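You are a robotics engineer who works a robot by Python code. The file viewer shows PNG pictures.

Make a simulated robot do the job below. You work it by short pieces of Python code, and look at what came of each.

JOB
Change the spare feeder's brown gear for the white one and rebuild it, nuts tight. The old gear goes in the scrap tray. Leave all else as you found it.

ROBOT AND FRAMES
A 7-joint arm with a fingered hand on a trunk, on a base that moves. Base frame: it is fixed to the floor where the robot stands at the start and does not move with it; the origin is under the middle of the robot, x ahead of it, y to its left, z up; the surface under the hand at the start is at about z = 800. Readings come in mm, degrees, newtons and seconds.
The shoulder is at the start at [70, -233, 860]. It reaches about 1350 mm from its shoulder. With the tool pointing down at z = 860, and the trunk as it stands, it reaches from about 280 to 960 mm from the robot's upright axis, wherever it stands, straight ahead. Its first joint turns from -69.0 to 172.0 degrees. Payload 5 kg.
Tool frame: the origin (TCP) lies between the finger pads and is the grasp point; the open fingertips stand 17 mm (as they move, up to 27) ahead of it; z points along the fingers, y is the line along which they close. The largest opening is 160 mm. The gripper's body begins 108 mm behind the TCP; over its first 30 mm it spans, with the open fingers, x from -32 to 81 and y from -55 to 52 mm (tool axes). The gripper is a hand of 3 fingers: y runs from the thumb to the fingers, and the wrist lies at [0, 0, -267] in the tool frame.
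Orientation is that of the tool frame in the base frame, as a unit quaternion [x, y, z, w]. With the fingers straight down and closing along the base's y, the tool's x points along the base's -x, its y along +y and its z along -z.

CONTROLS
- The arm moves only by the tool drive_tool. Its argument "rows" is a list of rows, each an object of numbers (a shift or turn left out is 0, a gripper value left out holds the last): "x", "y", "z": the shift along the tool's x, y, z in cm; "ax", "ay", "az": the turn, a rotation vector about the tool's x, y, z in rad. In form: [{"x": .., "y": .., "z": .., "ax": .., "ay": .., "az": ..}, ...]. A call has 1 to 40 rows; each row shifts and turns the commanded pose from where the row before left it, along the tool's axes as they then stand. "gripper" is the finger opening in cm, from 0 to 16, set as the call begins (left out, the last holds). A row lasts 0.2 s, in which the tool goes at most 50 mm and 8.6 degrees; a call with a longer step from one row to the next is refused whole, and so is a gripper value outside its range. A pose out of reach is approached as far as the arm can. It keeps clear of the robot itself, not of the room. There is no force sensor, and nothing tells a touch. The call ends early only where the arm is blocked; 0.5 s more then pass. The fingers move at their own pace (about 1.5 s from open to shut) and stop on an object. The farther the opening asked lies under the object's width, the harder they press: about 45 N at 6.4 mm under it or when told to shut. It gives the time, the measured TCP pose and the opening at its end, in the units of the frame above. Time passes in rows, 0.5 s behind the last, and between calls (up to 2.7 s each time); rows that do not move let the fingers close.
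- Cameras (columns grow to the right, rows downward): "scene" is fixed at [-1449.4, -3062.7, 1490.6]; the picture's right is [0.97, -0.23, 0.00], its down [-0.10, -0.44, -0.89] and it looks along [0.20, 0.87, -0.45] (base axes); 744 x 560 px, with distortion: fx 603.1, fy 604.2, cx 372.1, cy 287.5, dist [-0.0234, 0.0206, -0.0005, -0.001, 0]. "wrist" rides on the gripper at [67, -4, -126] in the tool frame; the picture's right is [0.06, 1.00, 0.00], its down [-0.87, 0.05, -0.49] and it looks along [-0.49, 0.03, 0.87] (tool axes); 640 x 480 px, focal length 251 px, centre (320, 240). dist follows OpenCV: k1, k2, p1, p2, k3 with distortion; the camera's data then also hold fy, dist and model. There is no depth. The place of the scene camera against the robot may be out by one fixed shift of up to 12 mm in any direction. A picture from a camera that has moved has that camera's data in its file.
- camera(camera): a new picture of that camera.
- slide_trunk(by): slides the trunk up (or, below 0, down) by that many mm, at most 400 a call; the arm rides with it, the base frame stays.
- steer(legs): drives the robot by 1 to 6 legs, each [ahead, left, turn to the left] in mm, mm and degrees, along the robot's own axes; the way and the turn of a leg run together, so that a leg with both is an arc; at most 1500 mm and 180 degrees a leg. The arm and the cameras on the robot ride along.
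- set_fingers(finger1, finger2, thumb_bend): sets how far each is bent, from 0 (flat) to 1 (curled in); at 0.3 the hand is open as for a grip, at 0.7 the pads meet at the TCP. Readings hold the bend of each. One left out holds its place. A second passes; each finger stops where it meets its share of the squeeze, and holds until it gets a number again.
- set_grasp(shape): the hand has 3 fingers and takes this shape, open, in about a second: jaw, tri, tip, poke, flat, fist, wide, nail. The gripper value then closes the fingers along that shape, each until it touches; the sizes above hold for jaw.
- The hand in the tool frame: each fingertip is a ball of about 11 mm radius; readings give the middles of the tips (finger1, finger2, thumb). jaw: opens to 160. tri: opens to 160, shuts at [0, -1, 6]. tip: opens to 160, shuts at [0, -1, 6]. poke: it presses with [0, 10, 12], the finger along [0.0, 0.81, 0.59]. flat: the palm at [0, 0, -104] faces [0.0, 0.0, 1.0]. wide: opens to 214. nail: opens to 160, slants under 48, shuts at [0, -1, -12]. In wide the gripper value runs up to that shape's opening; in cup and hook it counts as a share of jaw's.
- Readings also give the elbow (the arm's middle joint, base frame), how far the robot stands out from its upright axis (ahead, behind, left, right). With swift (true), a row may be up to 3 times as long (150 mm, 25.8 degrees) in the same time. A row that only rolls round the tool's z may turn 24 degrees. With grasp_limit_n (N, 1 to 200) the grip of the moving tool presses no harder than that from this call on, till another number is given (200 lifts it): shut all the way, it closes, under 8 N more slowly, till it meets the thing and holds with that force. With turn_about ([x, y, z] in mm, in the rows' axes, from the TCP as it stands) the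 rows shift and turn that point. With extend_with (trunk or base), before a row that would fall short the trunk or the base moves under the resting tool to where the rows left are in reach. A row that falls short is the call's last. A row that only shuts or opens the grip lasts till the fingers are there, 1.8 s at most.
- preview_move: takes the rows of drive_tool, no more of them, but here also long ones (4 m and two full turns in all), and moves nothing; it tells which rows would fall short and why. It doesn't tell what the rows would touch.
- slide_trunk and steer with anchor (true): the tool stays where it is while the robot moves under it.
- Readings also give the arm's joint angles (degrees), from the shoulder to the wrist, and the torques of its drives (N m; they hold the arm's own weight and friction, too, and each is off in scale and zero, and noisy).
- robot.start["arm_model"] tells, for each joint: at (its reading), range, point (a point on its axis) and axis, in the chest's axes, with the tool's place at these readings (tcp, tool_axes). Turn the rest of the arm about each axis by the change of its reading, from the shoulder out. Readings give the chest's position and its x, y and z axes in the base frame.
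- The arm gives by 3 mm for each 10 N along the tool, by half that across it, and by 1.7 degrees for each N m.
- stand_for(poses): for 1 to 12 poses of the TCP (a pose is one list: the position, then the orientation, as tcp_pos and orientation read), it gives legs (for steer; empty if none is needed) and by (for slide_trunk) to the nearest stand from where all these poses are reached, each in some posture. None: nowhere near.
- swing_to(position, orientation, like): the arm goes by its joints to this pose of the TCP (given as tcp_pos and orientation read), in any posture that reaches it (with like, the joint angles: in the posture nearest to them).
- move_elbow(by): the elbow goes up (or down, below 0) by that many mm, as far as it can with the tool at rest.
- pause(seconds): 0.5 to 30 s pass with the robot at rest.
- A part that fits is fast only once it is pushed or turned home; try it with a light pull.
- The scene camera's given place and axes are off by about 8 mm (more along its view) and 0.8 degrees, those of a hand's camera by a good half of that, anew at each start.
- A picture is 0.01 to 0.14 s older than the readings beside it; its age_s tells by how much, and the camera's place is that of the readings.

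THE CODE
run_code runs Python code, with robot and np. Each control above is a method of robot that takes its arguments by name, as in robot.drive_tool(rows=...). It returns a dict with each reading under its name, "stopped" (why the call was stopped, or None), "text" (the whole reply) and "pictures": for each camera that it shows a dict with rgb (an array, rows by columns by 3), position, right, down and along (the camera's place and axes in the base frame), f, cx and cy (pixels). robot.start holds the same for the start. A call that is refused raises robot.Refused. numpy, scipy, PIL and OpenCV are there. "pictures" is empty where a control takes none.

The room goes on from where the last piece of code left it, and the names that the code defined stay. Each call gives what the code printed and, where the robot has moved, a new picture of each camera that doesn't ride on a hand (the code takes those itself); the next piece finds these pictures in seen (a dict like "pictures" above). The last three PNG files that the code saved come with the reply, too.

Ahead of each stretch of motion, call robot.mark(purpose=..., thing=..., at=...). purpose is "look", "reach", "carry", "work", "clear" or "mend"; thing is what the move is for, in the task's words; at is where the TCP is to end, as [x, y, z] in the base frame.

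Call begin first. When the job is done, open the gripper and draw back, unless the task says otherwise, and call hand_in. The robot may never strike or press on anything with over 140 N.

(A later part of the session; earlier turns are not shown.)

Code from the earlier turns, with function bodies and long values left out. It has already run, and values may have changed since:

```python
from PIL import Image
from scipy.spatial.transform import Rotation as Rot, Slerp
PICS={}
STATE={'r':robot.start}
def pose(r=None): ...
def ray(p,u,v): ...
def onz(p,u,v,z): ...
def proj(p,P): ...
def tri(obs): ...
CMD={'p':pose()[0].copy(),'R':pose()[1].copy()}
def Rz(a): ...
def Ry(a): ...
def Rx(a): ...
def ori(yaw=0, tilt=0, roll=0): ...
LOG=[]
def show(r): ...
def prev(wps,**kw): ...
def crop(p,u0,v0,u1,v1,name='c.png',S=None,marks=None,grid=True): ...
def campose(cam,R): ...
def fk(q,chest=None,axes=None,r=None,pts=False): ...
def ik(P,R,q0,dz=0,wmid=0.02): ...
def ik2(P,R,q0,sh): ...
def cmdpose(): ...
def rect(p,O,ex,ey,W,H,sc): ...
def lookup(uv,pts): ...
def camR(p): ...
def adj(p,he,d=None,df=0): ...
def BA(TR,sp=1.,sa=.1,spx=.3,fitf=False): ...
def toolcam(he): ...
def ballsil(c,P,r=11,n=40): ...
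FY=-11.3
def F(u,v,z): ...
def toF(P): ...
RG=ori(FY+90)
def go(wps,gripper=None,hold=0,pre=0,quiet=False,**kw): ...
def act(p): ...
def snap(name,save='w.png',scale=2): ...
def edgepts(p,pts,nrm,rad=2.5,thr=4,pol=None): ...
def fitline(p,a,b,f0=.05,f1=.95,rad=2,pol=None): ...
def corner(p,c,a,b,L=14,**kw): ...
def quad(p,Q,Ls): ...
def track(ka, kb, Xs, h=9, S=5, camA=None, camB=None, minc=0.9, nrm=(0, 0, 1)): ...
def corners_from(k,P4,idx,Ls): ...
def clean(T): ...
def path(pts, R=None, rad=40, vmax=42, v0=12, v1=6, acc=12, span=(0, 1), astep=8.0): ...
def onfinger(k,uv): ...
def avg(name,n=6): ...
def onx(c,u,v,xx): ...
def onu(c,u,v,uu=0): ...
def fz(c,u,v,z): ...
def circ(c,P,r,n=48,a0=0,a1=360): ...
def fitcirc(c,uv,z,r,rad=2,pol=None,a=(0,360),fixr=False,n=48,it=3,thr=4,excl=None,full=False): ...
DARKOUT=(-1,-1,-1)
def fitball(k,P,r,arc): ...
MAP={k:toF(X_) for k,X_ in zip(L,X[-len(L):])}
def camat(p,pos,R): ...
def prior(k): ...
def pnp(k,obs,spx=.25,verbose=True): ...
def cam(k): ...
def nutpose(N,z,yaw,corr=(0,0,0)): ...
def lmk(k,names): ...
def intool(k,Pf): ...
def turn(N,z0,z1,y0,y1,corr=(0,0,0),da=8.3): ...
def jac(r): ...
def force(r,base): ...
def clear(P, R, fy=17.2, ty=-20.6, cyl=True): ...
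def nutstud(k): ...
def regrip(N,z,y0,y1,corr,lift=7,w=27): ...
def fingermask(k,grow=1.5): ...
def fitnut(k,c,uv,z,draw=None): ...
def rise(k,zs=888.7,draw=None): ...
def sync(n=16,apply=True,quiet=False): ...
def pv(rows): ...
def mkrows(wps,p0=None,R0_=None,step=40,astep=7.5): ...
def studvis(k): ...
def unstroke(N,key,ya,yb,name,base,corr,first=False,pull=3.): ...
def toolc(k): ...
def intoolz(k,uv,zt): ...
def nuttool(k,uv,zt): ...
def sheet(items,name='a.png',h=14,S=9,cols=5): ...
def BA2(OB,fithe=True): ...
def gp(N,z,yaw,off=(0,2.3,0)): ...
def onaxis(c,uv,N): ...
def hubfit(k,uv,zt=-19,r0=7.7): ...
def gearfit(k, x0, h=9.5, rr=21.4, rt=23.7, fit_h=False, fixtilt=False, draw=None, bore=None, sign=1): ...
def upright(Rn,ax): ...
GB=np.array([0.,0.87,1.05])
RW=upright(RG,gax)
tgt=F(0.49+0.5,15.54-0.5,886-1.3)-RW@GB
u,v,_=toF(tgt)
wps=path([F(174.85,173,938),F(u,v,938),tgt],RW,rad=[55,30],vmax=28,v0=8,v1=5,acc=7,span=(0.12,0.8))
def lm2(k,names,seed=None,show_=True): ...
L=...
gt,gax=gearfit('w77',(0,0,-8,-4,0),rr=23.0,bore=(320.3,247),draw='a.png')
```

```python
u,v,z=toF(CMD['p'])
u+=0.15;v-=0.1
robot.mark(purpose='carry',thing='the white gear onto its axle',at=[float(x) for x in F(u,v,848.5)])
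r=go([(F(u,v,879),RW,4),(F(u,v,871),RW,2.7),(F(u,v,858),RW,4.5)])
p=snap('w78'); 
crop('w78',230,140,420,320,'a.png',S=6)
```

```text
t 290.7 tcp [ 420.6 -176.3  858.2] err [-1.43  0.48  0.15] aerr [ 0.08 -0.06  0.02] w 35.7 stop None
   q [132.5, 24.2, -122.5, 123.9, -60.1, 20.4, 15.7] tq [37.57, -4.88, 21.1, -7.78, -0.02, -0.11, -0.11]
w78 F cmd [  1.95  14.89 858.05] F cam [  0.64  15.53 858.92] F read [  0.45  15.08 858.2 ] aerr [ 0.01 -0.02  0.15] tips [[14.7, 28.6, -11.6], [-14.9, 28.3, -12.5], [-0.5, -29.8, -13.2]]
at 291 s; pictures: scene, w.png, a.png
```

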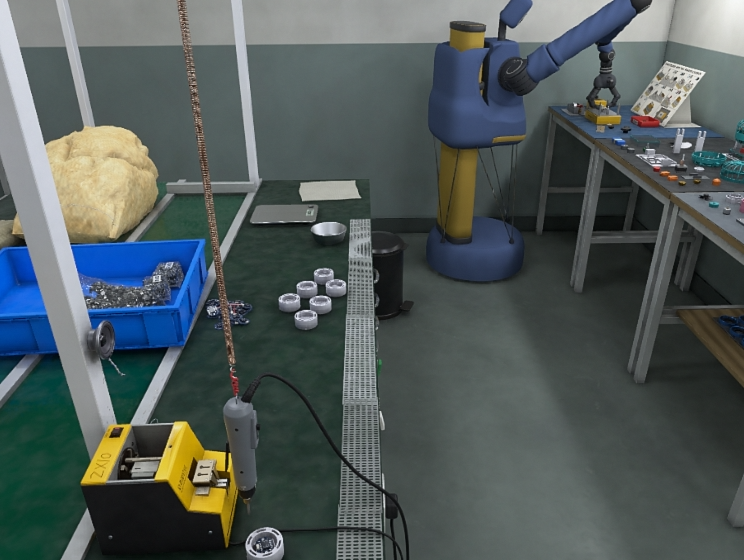

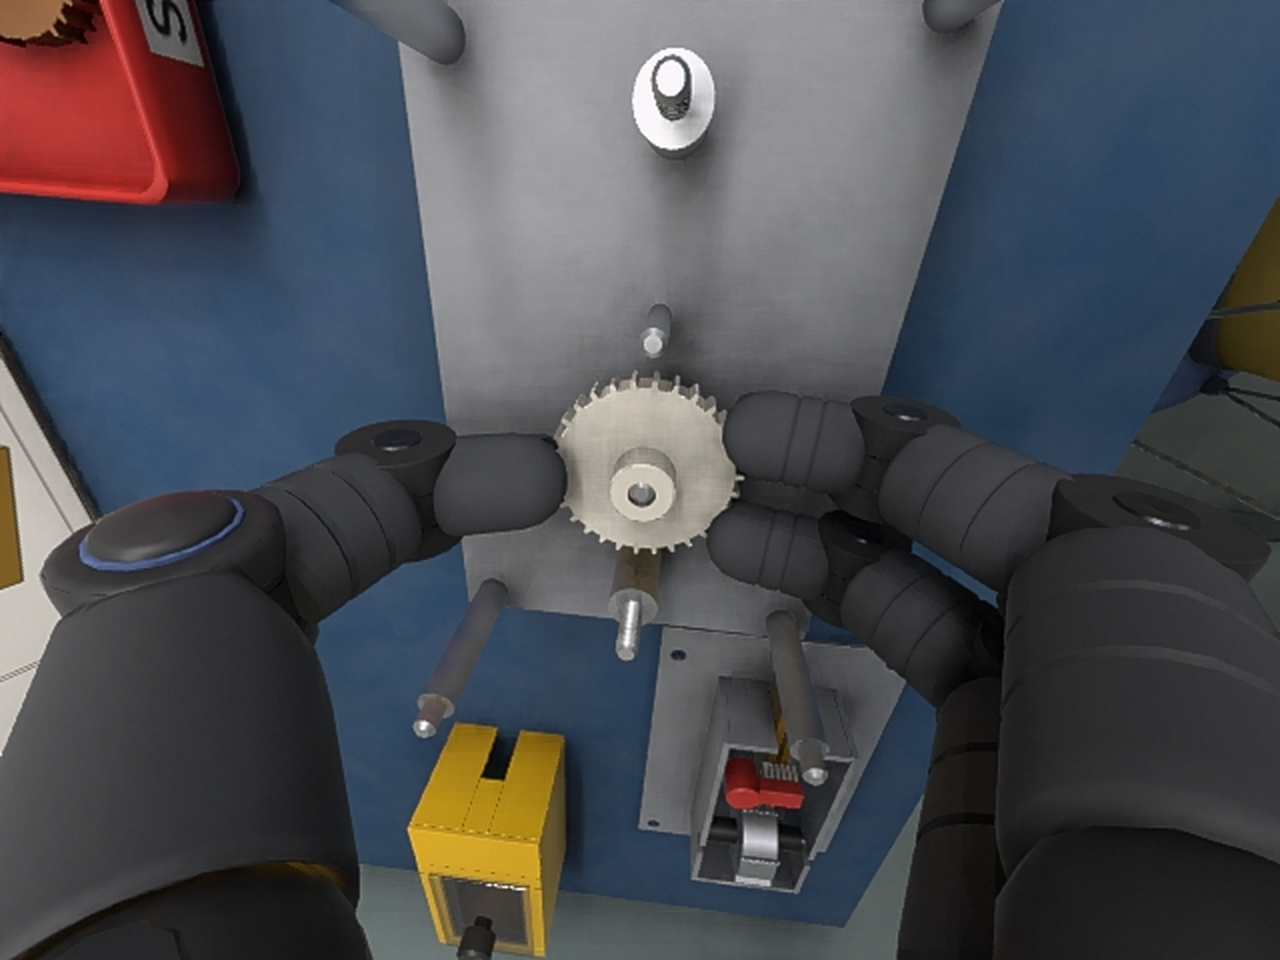

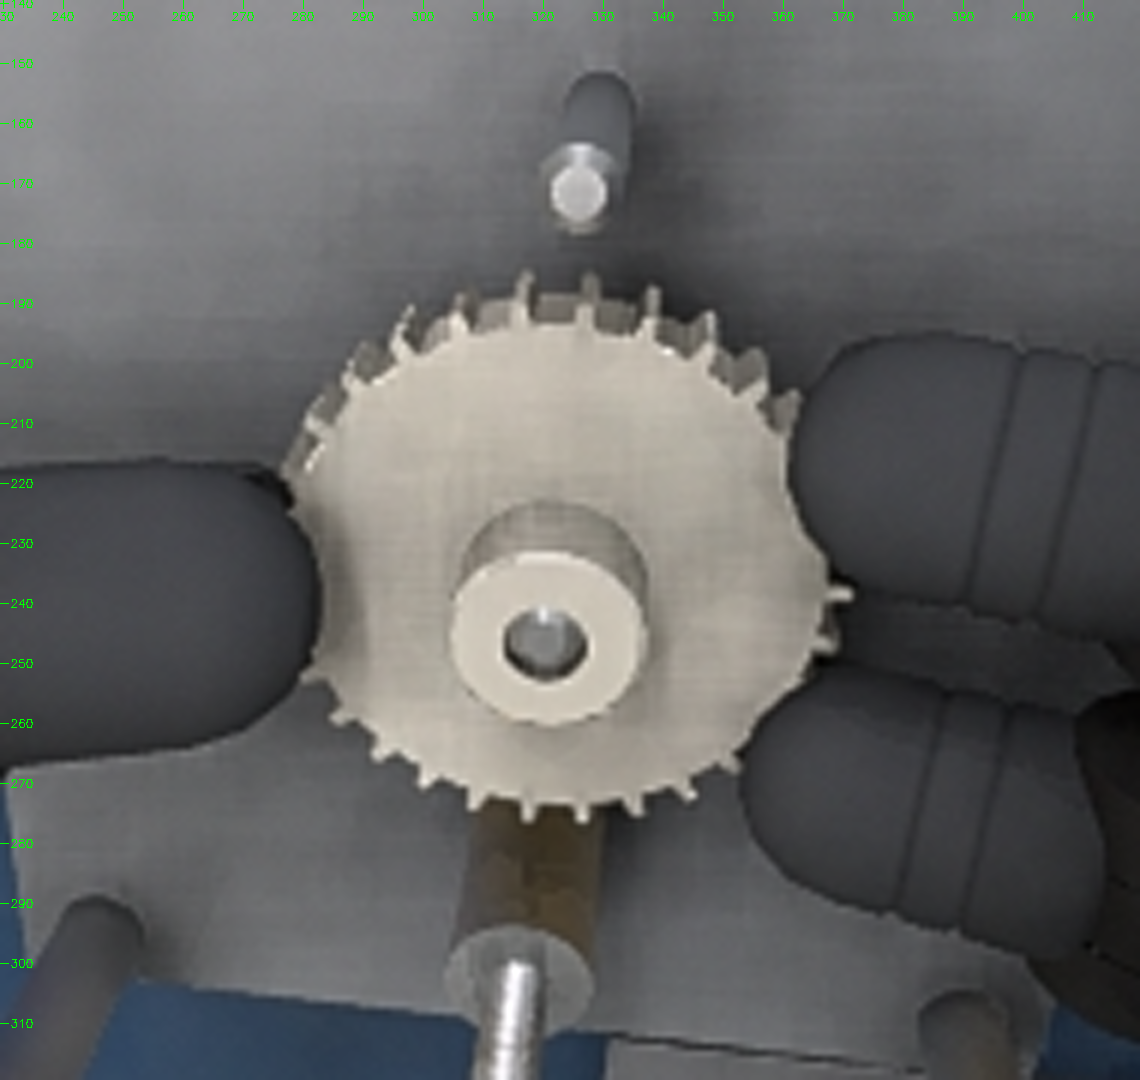

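```python
r=go([(F(u,v,850),RW,4),(F(u,v,846.6),RW,2)])
p=snap('w79'); 
crop('w79',230,140,420,320,'a.png',S=6)
for k in ['w55','w56','w57','w58','w59','w60','w61','w62','w63','w64']:
    print(k,toF(PICS[k]['cp']),PICS[k]['w'],PICS[k]['tips'].tolist())
seenw=set()
for l in LOG[-40:]:
    key=(round(l['width']/2),round(l['fingertips'][0][2]))
    if key not in seenw: seenw.add(key); print(l['width'],l['fingertips'])
Image.fromarray(np.vstack([np.hstack([PICS['w56']['rgb'],PICS['w57']['rgb']]),np.hstack([PICS['w59']['rgb'],PICS['w60']['rgb']])])).save('b.png')
```

```text
t 292.0 tcp [ 421.8 -177.7  847.5] err [-0.14 -0.98  0.9 ] aerr [-0.01 -0.13  0.02] w 35.1 stop None
   q [132.0, 24.0, -123.2, 124.2, -59.4, 19.4, 16.1] tq [36.54, -4.96, 20.87, -5.26, 0.04, 0.41, -0.04]
w79 F cmd [  1.85  14.93 846.6 ] F cam [  0.08  15.5  847.65] F read [  1.9   13.94 847.5 ] aerr [ 0.02 -0.06  0.  ] tips [[14.8, 27.2, -12.0], [-14.9, 28.3, -12.5], [-0.5, -29.8, -13.2]]
w55 [  2.73 -19.48 915.03] 62.4 [[14.7, 40.7, 5.4], [-14.6, 42.3, 7.3], [-0.3, -43.3, 4.1]]
w56 [  2.79 -19.28 868.46] 62.4 [[14.7, 40.7, 5.4], [-14.6, 42.3, 7.3], [-0.3, -43.3, 4.1]]
w57 [  2.79 -19.28 868.46] 36.8 [[15.6, 28.6, 6.1], [-14.8, 27.0, 4.9], [-0.5, -30.2, 4.6]]
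w58 [  2.78 -19.28 914.46] 35.9 [[15.6, 28.6, 6.1], [-14.8, 27.0, 4.9], [0.1, -29.0, 3.9]]
w59 [  19.97 -274.99  825.46] 36.4 [[15.6, 28.6, 6.1], [-14.8, 27.0, 4.9], [0.1, -29.0, 3.9]]
w60 [  19.97 -274.99  824.66] 59.7 [[15.3, 40.4, 5.2], [-15.7, 41.4, 7.6], [0.2, -41.1, 4.5]]
w61 [  0.48  15.52 924.96] 64.4 [[15.7, 38.7, -4.6], [-15.4, 39.8, -3.9], [0.1, -50.2, 3.8]]
w62 [  0.4   15.55 924.94] 64.4 [[15.7, 38.7, -4.6], [-15.4, 39.8, -3.9], [0.1, -50.2, 3.8]]
w63 [  2.93  15.6  885.09] 48.6 [[14.9, 34.5, -12.1], [-14.9, 34.0, -11.1], [0.1, -36.1, -13.3]]
w64 [  2.64  15.61 844.99] 48.6 [[14.9, 34.5, -12.1], [-14.9, 34.0, -11.1], [0.1, -36.1, -13.3]]
18.1 [[14.7, 17.5, 5.4], [-15.6, 16.5, 5.5], [0.0, -20.1, 4.0]]
26.6 [[15.4, 23.2, 5.8], [-15.5, 24.6, 5.4], [0.5, -25.0, 4.5]]
17.4 [[14.4, 18.1, 5.6], [-14.7, 18.1, 6.6], [0.5, -19.1, 3.3]]
25.7 [[15.3, 20.3, 4.8], [-15.4, 23.4, 5.2], [0.5, -21.6, 4.7]]
50.5 [[14.6, 35.9, 5.8], [-15.0, 35.9, 6.3], [-0.5, -36.9, 5.1]]
34.9 [[14.9, 26.4, 6.1], [-14.8, 25.9, 5.6], [0.1, -28.3, 3.9]]
34.0 [[14.7, 25.3, 6.6], [-14.8, 25.9, 5.6], [0.1, -28.3, 3.9]]
0.1 [[15.1, 4.7, 4.2], [-14.3, 4.1, 4.3], [0.1, -3.4, 2.2]]
64.8 [[15.5, 42.6, 6.2], [-15.5, 43.3, 6.3], [0.0, -45.0, 4.1]]
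62.4 [[14.7, 40.7, 5.4], [-14.6, 42.3, 7.3], [-0.3, -43.3, 4.1]]
36.8 [[15.6, 28.6, 6.1], [-14.8, 27.0, 4.9], [-0.5, -30.2, 4.6]]
59.7 [[15.3, 40.4, 5.2], [-15.7, 41.4, 7.6], [0.2, -41.1, 4.5]]
64.4 [[15.7, 38.7, -4.6], [-15.4, 39.8, -3.9], [0.1, -50.2, 3.8]]
48.6 [[14.9, 34.5, -12.1], [-14.9, 34.0, -11.1], [0.1, -36.1, -13.3]]
37.2 [[15.5, 28.7, -12.0], [-14.9, 29.4, -12.0], [0.2, -30.8, -14.7]]
36.3 [[15.5, 28.7, -12.0], [-15.3, 28.2, -11.7], [0.1, -30.5, -13.6]]
47.7 [[15.7, 33.9, -10.5], [-15.6, 34.2, -11.1], [-0.4, -35.7, -12.1]]
48.7 [[14.7, 35.6, -11.2], [-14.4, 35.3, -10.7], [-0.4, -35.7, -12.1]]
at 292 s; pictures: scene, w.png, a.png, b.png
```

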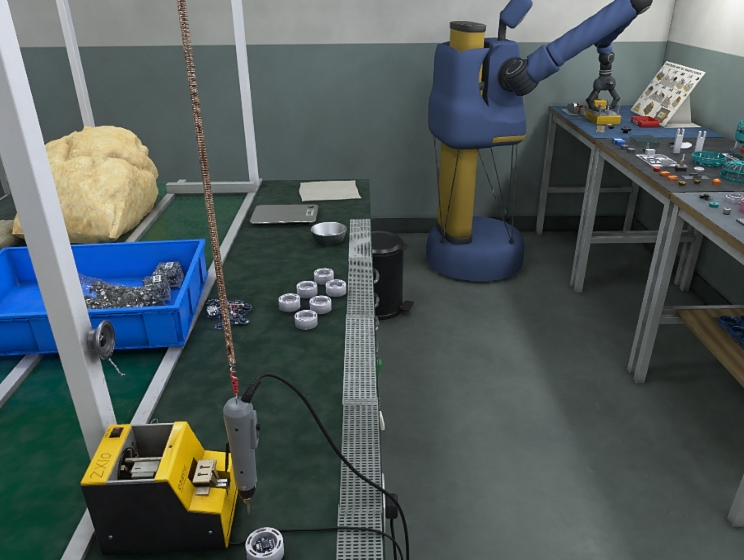

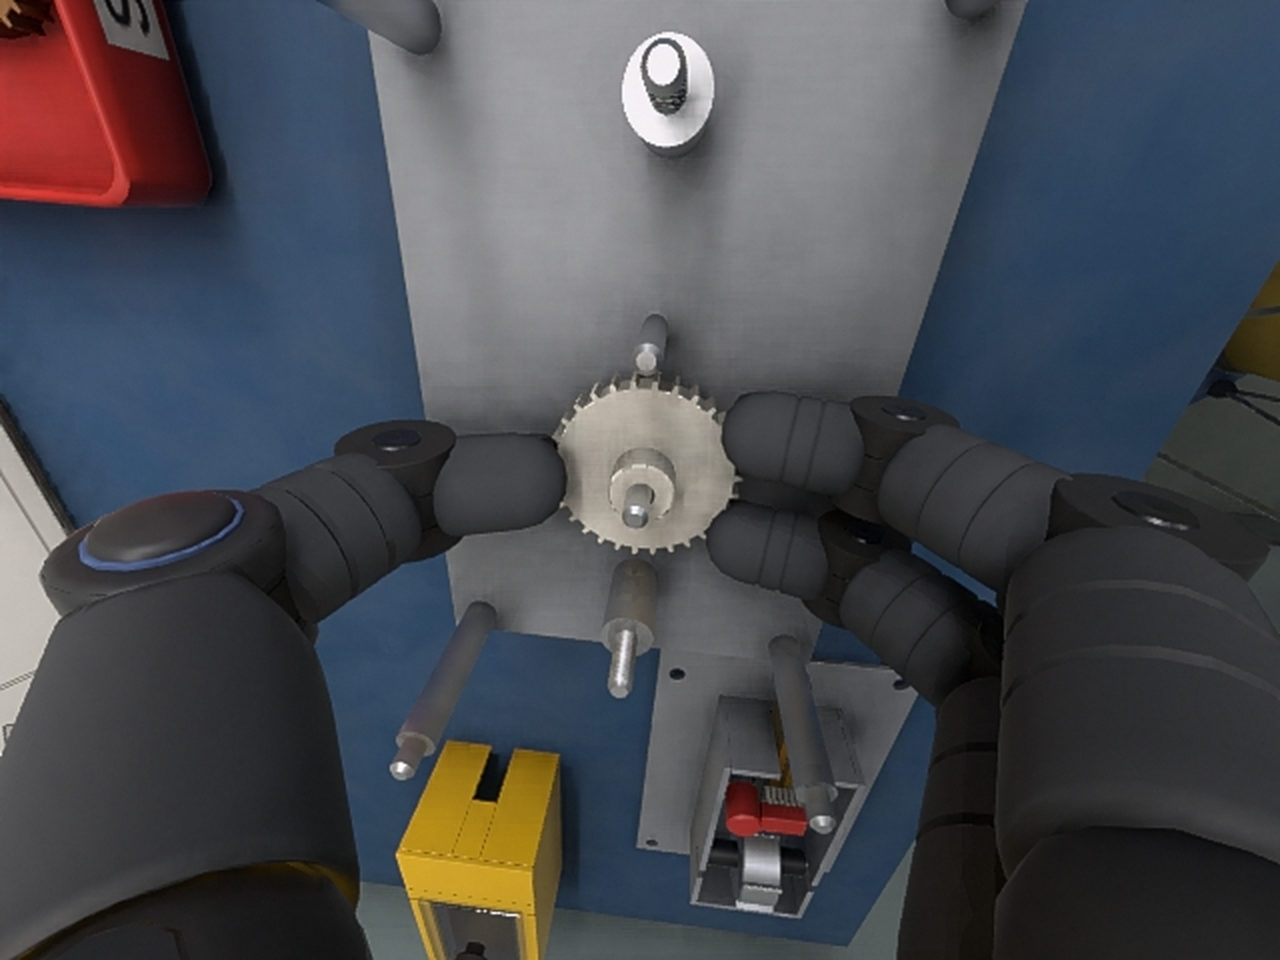

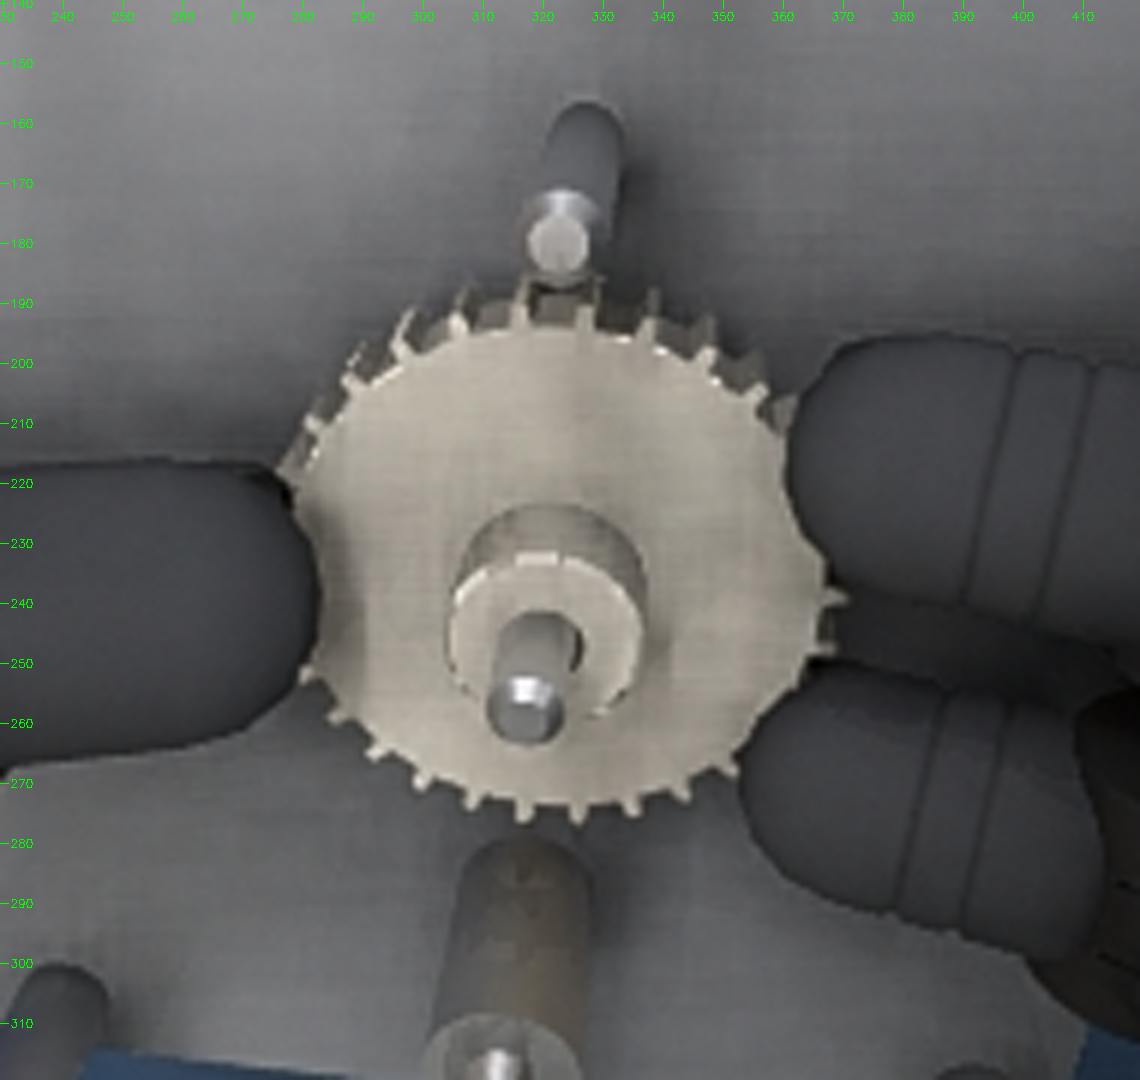

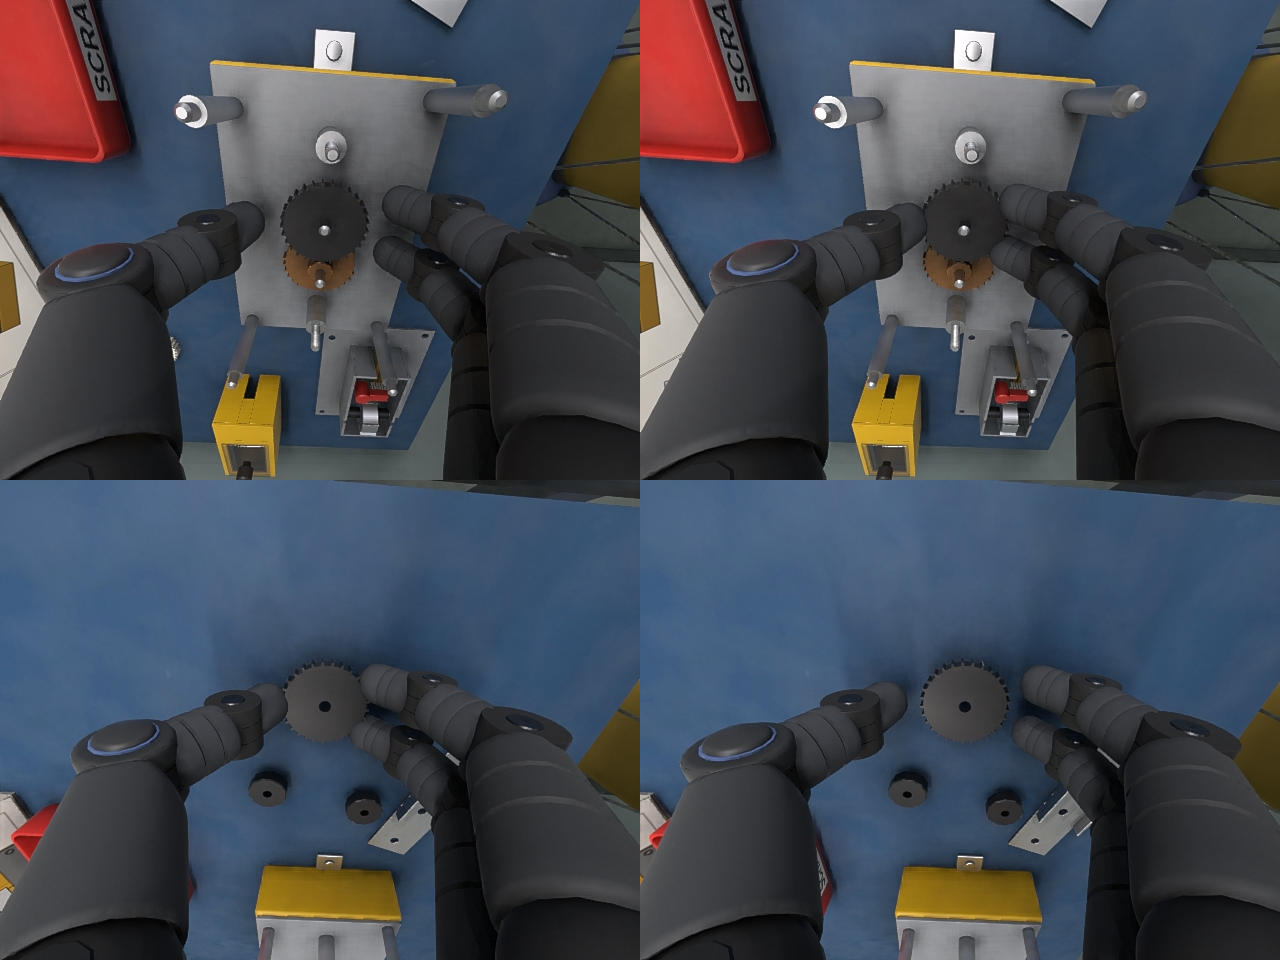

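```python
robot.mark(purpose='clear',thing='the white gear',at=[float(x) for x in F(u,v,880)])
r=go([(F(u,v,847.2),RW)],gripper=48,hold=1,grasp_limit_n=10)
p=snap('w80',save='a.png')
print(STATE['r']['width'])
```

```text
t 293.2 tcp [ 421.3 -177.5  847.5] err [-0.69 -0.77  0.29] aerr [-0.01 -0.13  0.02] w 48.3 stop None
   q [132.0, 24.0, -123.2, 124.3, -59.3, 19.4, 16.1] tq [36.75, -5.09, 20.6, -7.11, -0.15, -0.16, -0.14]
w80 F cmd [  1.9   14.93 847.21] F cam [ -0.48  15.62 847.66] F read [  1.38  14.04 847.5 ] aerr [ 0.03 -0.07  0.03] tips [[15.2, 33.9, -12.5], [-15.1, 34.5, -12.2], [0.0, -35.5, -12.3]]
48.3
at 293 s; pictures: scene, a.png
```

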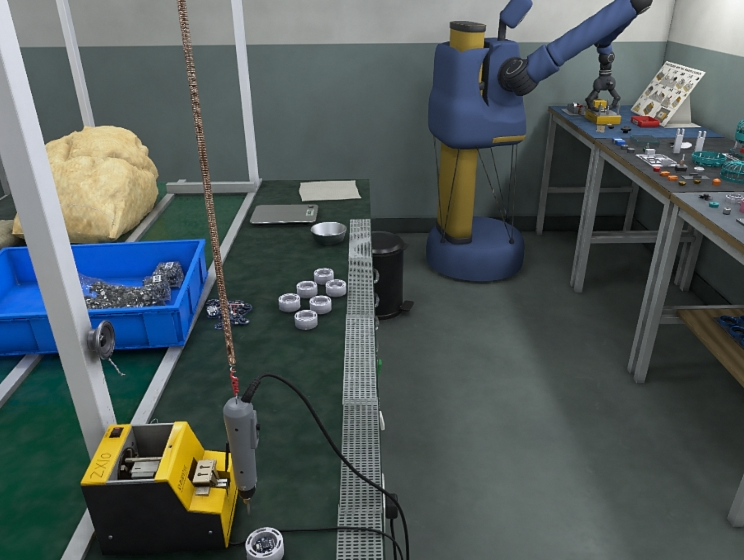

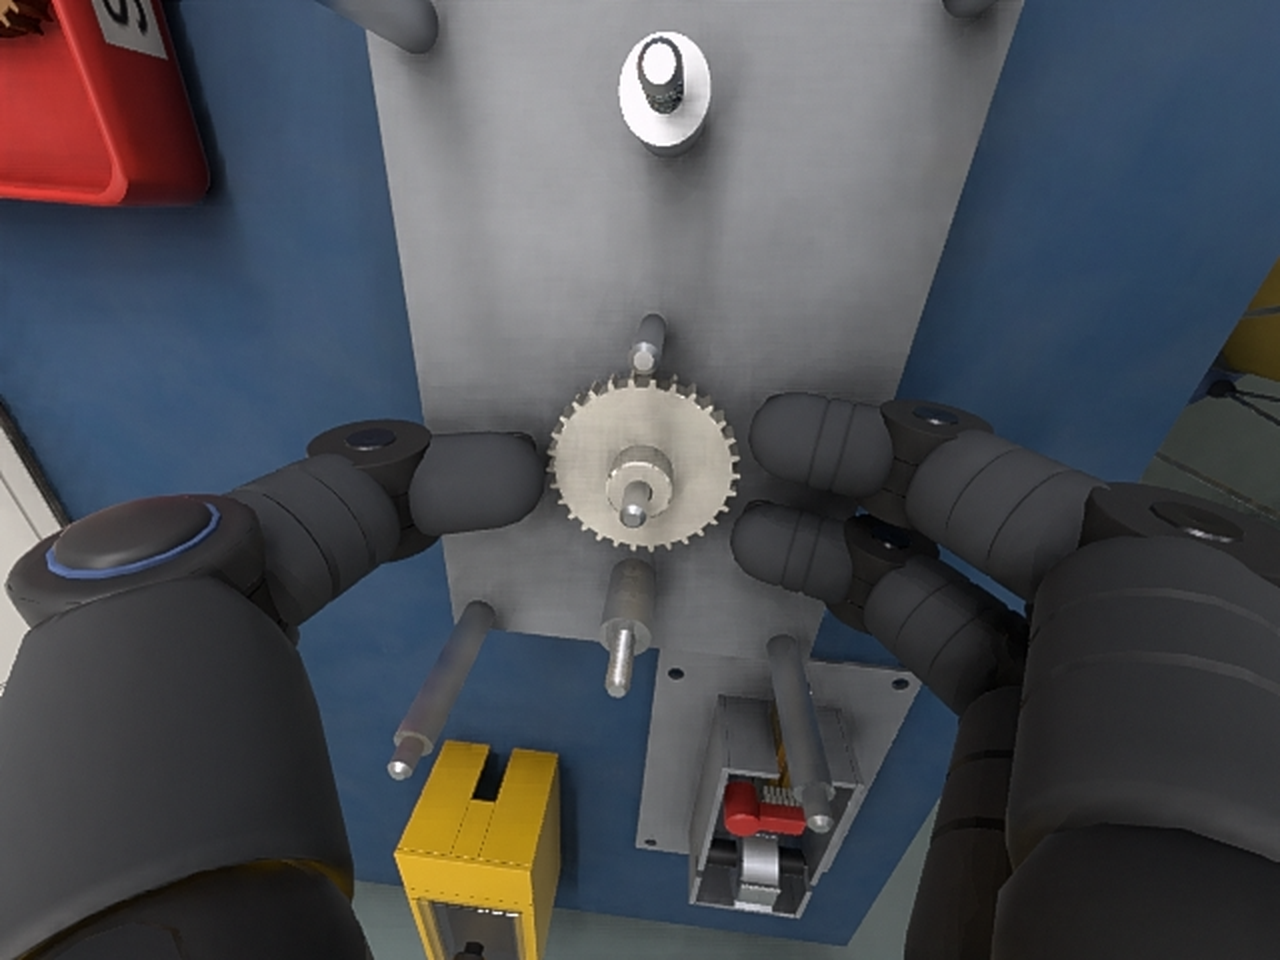

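```python
robot.mark(purpose='reach',thing='the black gear',at=[float(x) for x in F(20,-275,809)])
wps=path([F(3.5,15,926),F(20,-275,926),F(20,-275,838)],RG,rad=[35,55],vmax=44,v0=10,v1=8,acc=12,span=(0.08,0.5))
print([toF(w[0]).round(0).tolist() for w in wps])
r=go(wps)
p=snap('w81'); avg('w81',3)
crop('w81',230,140,420,320,'a.png',S=6)
```

```text
[[2.0, 15.0, 857.0], [3.0, 15.0, 878.0], [3.0, 11.0, 911.0], [6.0, -27.0, 926.0], [8.0, -69.0, 926.0], [11.0, -112.0, 926.0], [13.0, -155.0, 926.0], [16.0, -198.0, 926.0], [18.0, -241.0, 924.0], [20.0, -271.0, 896.0], [20.0, -275.0, 865.0], [20.0, -275.0, 846.0], [20.0, -275.0, 838.0]]
t 296.1 tcp [ 383.8 -465.7  836.8] err [ 0.86 -1.13 -1.21] aerr [-0.07  0.09  0.1 ] w 48.2 stop None
   q [139.9, 53.9, -136.1, 127.2, -71.6, 19.5, -14.3] tq [30.37, -18.21, 24.28, -4.87, -0.15, -0.08, -0.11]
w81 F cmd [  20.01 -274.98  838.01] F cam [  19.81 -276.88  837.61] F read [  21.07 -275.92  836.8 ] aerr [-0.07  0.14  0.27] tips [[15.2, 33.9, -12.5], [-15.1, 34.5, -12.2], [0.0, -35.5, -12.3]]
[81, 70, 72, 67]
at 296 s; pictures: scene, w.png, a.png
```

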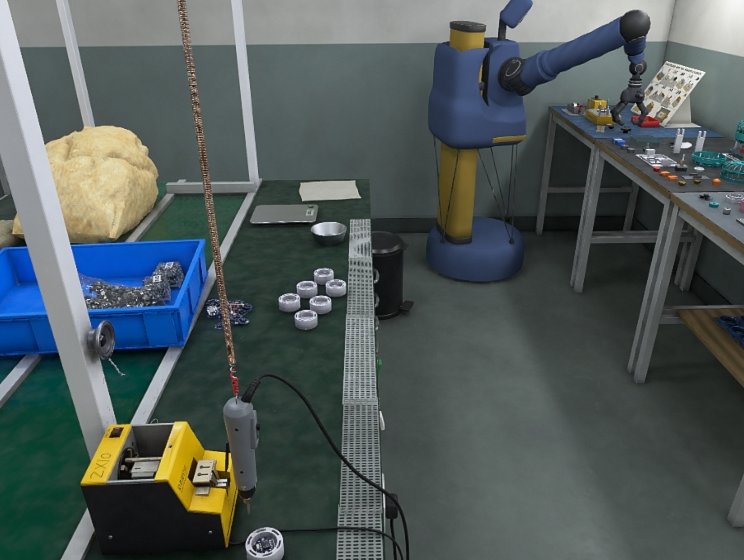

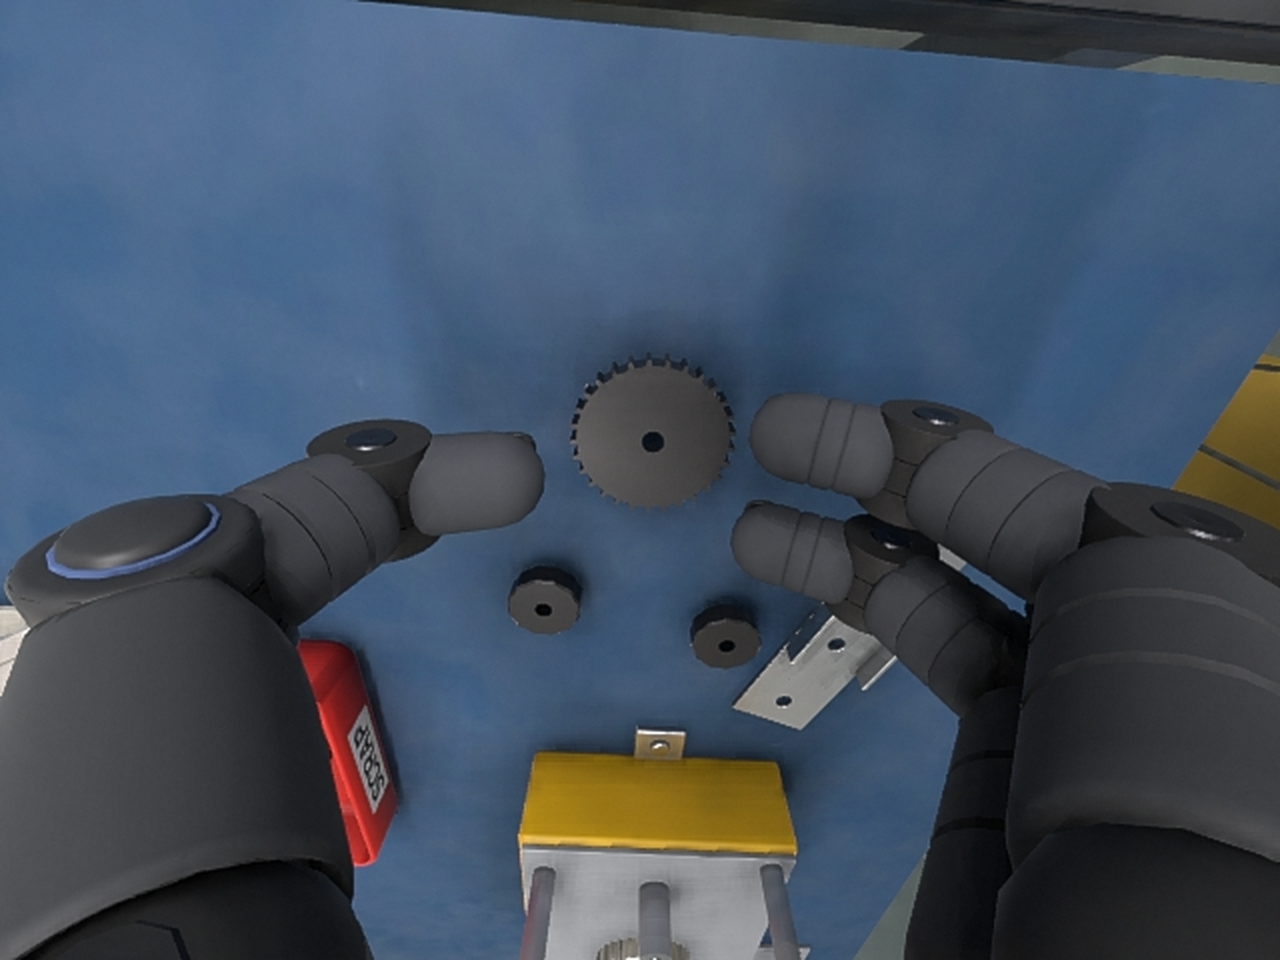

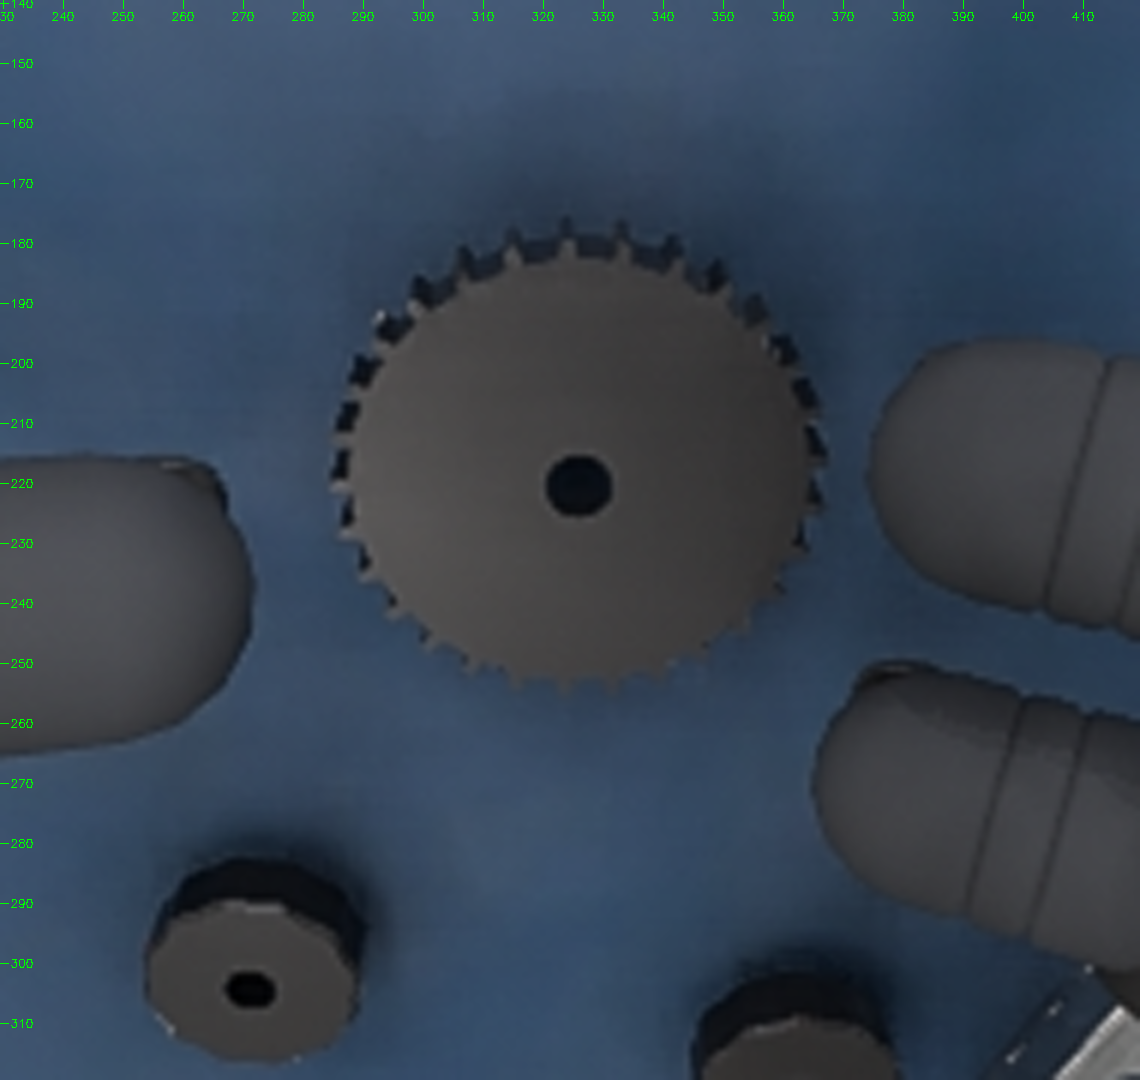

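```python
def blackfit(k,uv,zt,draw=None):
    c=toolc(k);q,rb=fitcirc(c,uv,-zt,3.3,rad=2.5,pol=(1,1,1))
    return q,rb,intoolz(k,q,zt)
for k,uv,zt in (('w56',(324.4,226),0.2),('w58',(324.4,226),0.2),('w59',(324.4,226),0.2),('w60',(324.4,226),0.2),('w81',(326,220.5),13.5)):
    try: print(k,blackfit(k,uv,zt))
    except Exception as e: print(k,e)
for k,zt in (('w60',0.2),('w81',13.5)):
  for rr in (22.5,23.):
    try: gearfit(k,(0,2,zt,0,0),h=0.001,rr=rr,bore=(324.4,226) if k=='w60' else (326,220.5),fixtilt=True,draw='a.png')
    except Exception as e: print(e)
```

```text
w56 (array([324.17, 225.84]), np.float64(3.6829125270317107), array([2.65, 1.22, 0.2 ]))
w58 (array([324.61, 226.07]), np.float64(3.2013495563674996), array([2.53, 1.47, 0.2 ]))
w59 (array([324.45, 226.15]), np.float64(3.21064520989485), array([2.47, 1.38, 0.2 ]))
w60 (array([324.46, 226.47]), np.float64(3.211795432286179), array([2.29, 1.4 , 0.2 ]))
w81 (array([326.  , 220.62]), np.float64(3.231743042669372), array([-0.44,  2.66, 13.5 ]))
w60 wheel top [1.18 1.5  2.74] tilt [ 0. -0.] h 0.0 n 49 bottom [ 1.18  1.5  11.24]
w60 wheel top [-0.34  1.68  5.83] tilt [-0.  0.] h 0.0 n 53 bottom [-0.34  1.68 14.33]
w81 wheel top [-1.12  2.73 15.43] tilt [ 0. -0.] h 0.0 n 52 bottom [-1.12  2.73 23.93]
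w81 wheel top [-2.77  2.94 18.93] tilt [-0.  0.] h 0.0 n 49 bottom [-2.77  2.94 27.43]
at 296 s; pictures: a.png
```

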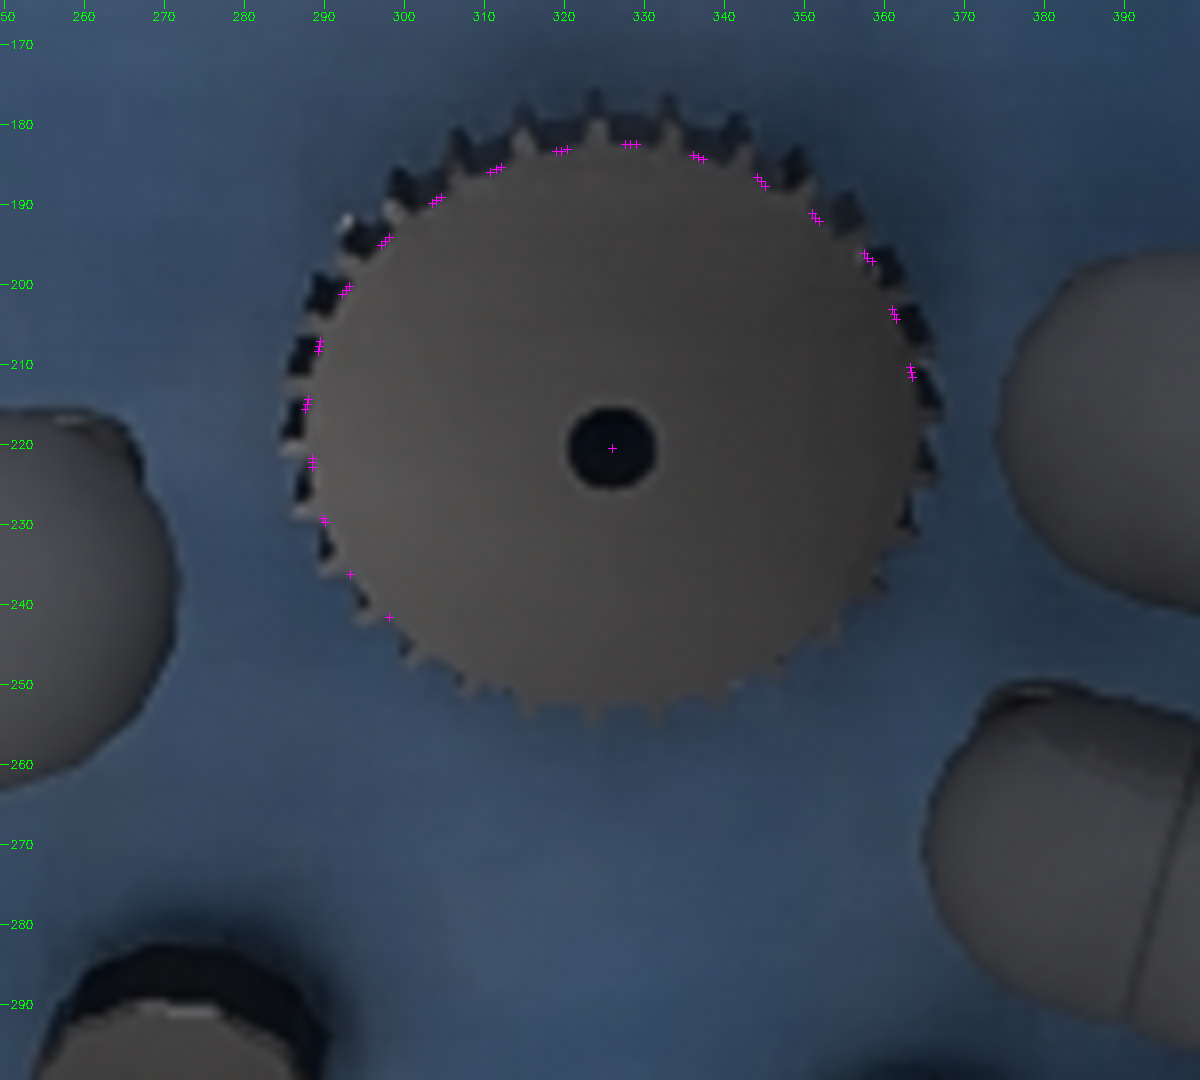

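```python
r=go([(F(18.4,-274.0,828),RG,10),(F(18.4,-274.0,814),RG,7),(F(18.4,-274.0,808.3),RG,6)])
p=snap('w82',save=None); avg('w82',3)
crop('w82',230,140,420,320,'a.png',S=6)
gearfit('w82',(0,1.5,-14.5,0,0),h=0.001,rr=22.5,bore=(323,242),fixtilt=True)
```

```text
t 297.5 tcp [ 380.7 -463.6  807.2] err [-0.87 -0.32 -1.11] aerr [ 0.07 -0.08  0.1 ] w 48.2 stop None
   q [135.0, 55.3, -133.3, 127.9, -72.3, 16.0, -13.6] tq [30.66, -17.86, 23.5, -3.45, -0.1, 0.08, -0.08]
w82 F cmd [  18.41 -273.98  808.31] F cam [  17.06 -273.25  806.53] F read [  17.62 -274.47  807.2 ] aerr [0.03 0.02 0.13] tips [[15.2, 33.9, -12.5], [-15.1, 34.5, -12.2], [0.0, -35.5, -12.3]]
[69, 70, 67, 73]
w82 wheel top [  1.55   0.51 -15.  ] tilt [-0.  0.] h 0.0 n 49 bottom [ 1.55  0.51 -6.5 ]
at 298 s; pictures: scene, a.png
```

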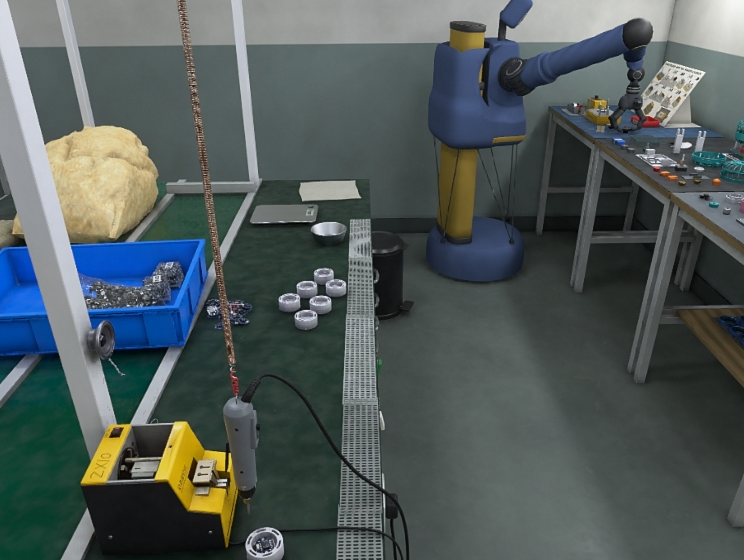

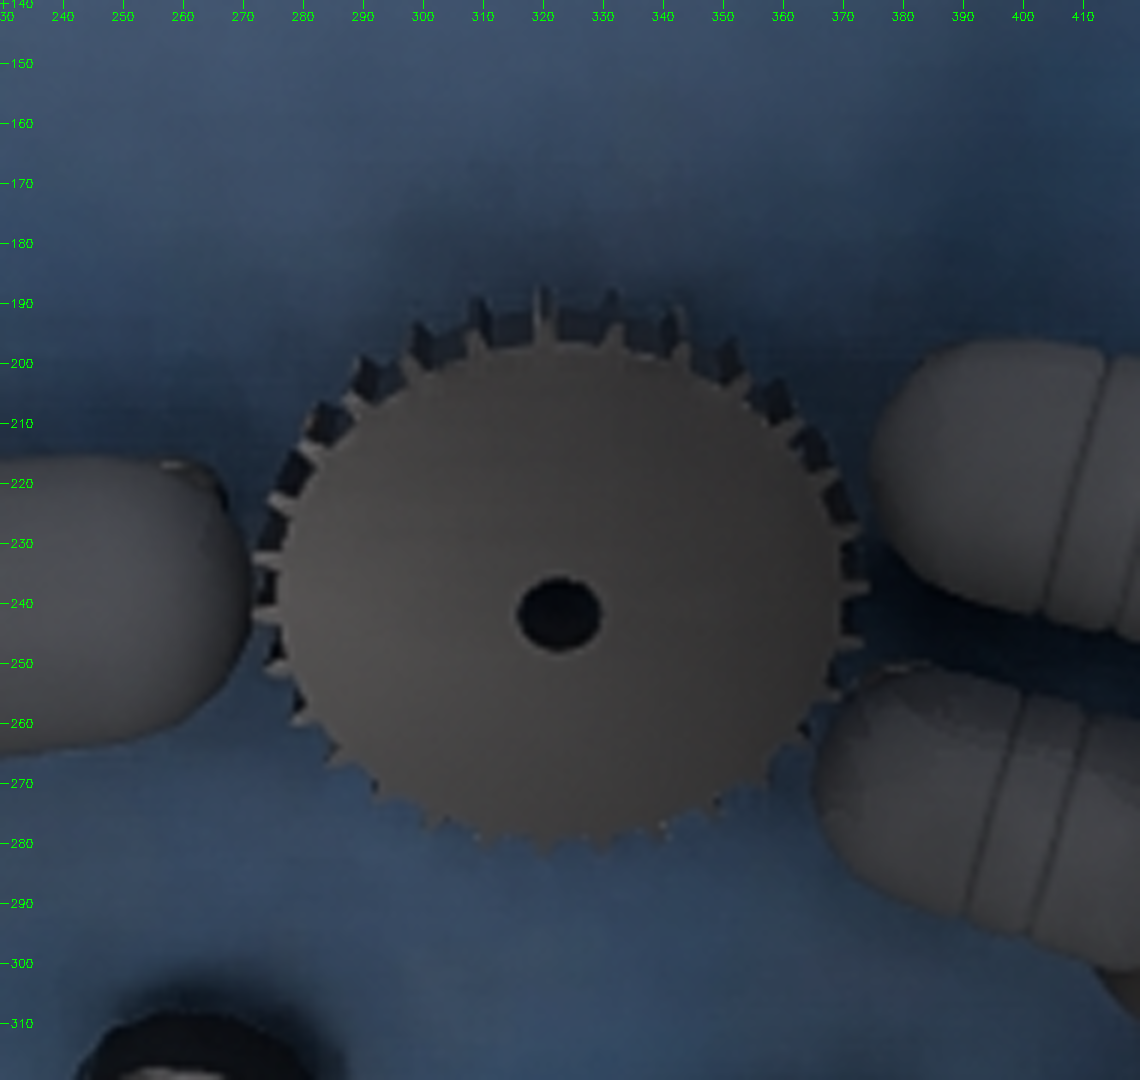

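```python
r=go([],gripper=0,grasp_limit_n=12)
print(r['width'],r['fingertips'])
robot.mark(purpose='carry',thing='the black gear onto its axle',at=[float(x) for x in F(1.8,-19.5,852)])
r=go([(F(18.4,-274.0,814),RG,6),(F(18.4,-274.0,830),RG,8)])
p=snap('w83',save=None); avg('w83',3)
gearfit('w83',(0,1.5,-15,0,0),h=0.001,rr=22.5,bore=(323,242),draw='a.png')
```

```text
t 298.6 tcp [ 380.5 -463.6  807.2] err [-1.07 -0.32 -1.11] aerr [ 0.07 -0.08  0.1 ] w 36.0 stop None
   q [135.1, 55.3, -133.3, 127.9, -72.3, 16.0, -13.7] tq [29.21, -18.01, 24.33, -4.62, -0.09, 0.02, -0.06]
36.0 [[15.7, 29.5, -12.0], [-15.0, 26.3, -11.5], [0.3, -30.0, -14.2]]
t 299.7 tcp [ 381.7 -462.3  829.7] err [ 0.13  0.98 -0.31] aerr [ 0.07 -0.08  0.1 ] w 34.4 stop None
   q [136.7, 55.4, -132.2, 127.6, -73.9, 18.2, -14.0] tq [29.44, -17.58, 23.48, -4.05, -0.16, 0.09, -0.19]
w83 F cmd [  18.41 -273.98  830.01] F cam [  18.22 -273.46  829.57] F read [  18.35 -273.    829.7 ] aerr [ 0.06 -0.04  0.16] tips [[15.0, 27.5, -12.4], [-15.2, 25.7, -12.2], [0.4, -30.0, -13.3]]
[78, 78, 69, 73]
w83 wheel top [  1.54   0.98 -14.65] tilt [-0.01  1.35] h 0.0 n 22 bottom [ 1.34  0.98 -6.15]
at 300 s; pictures: scene, a.png
```

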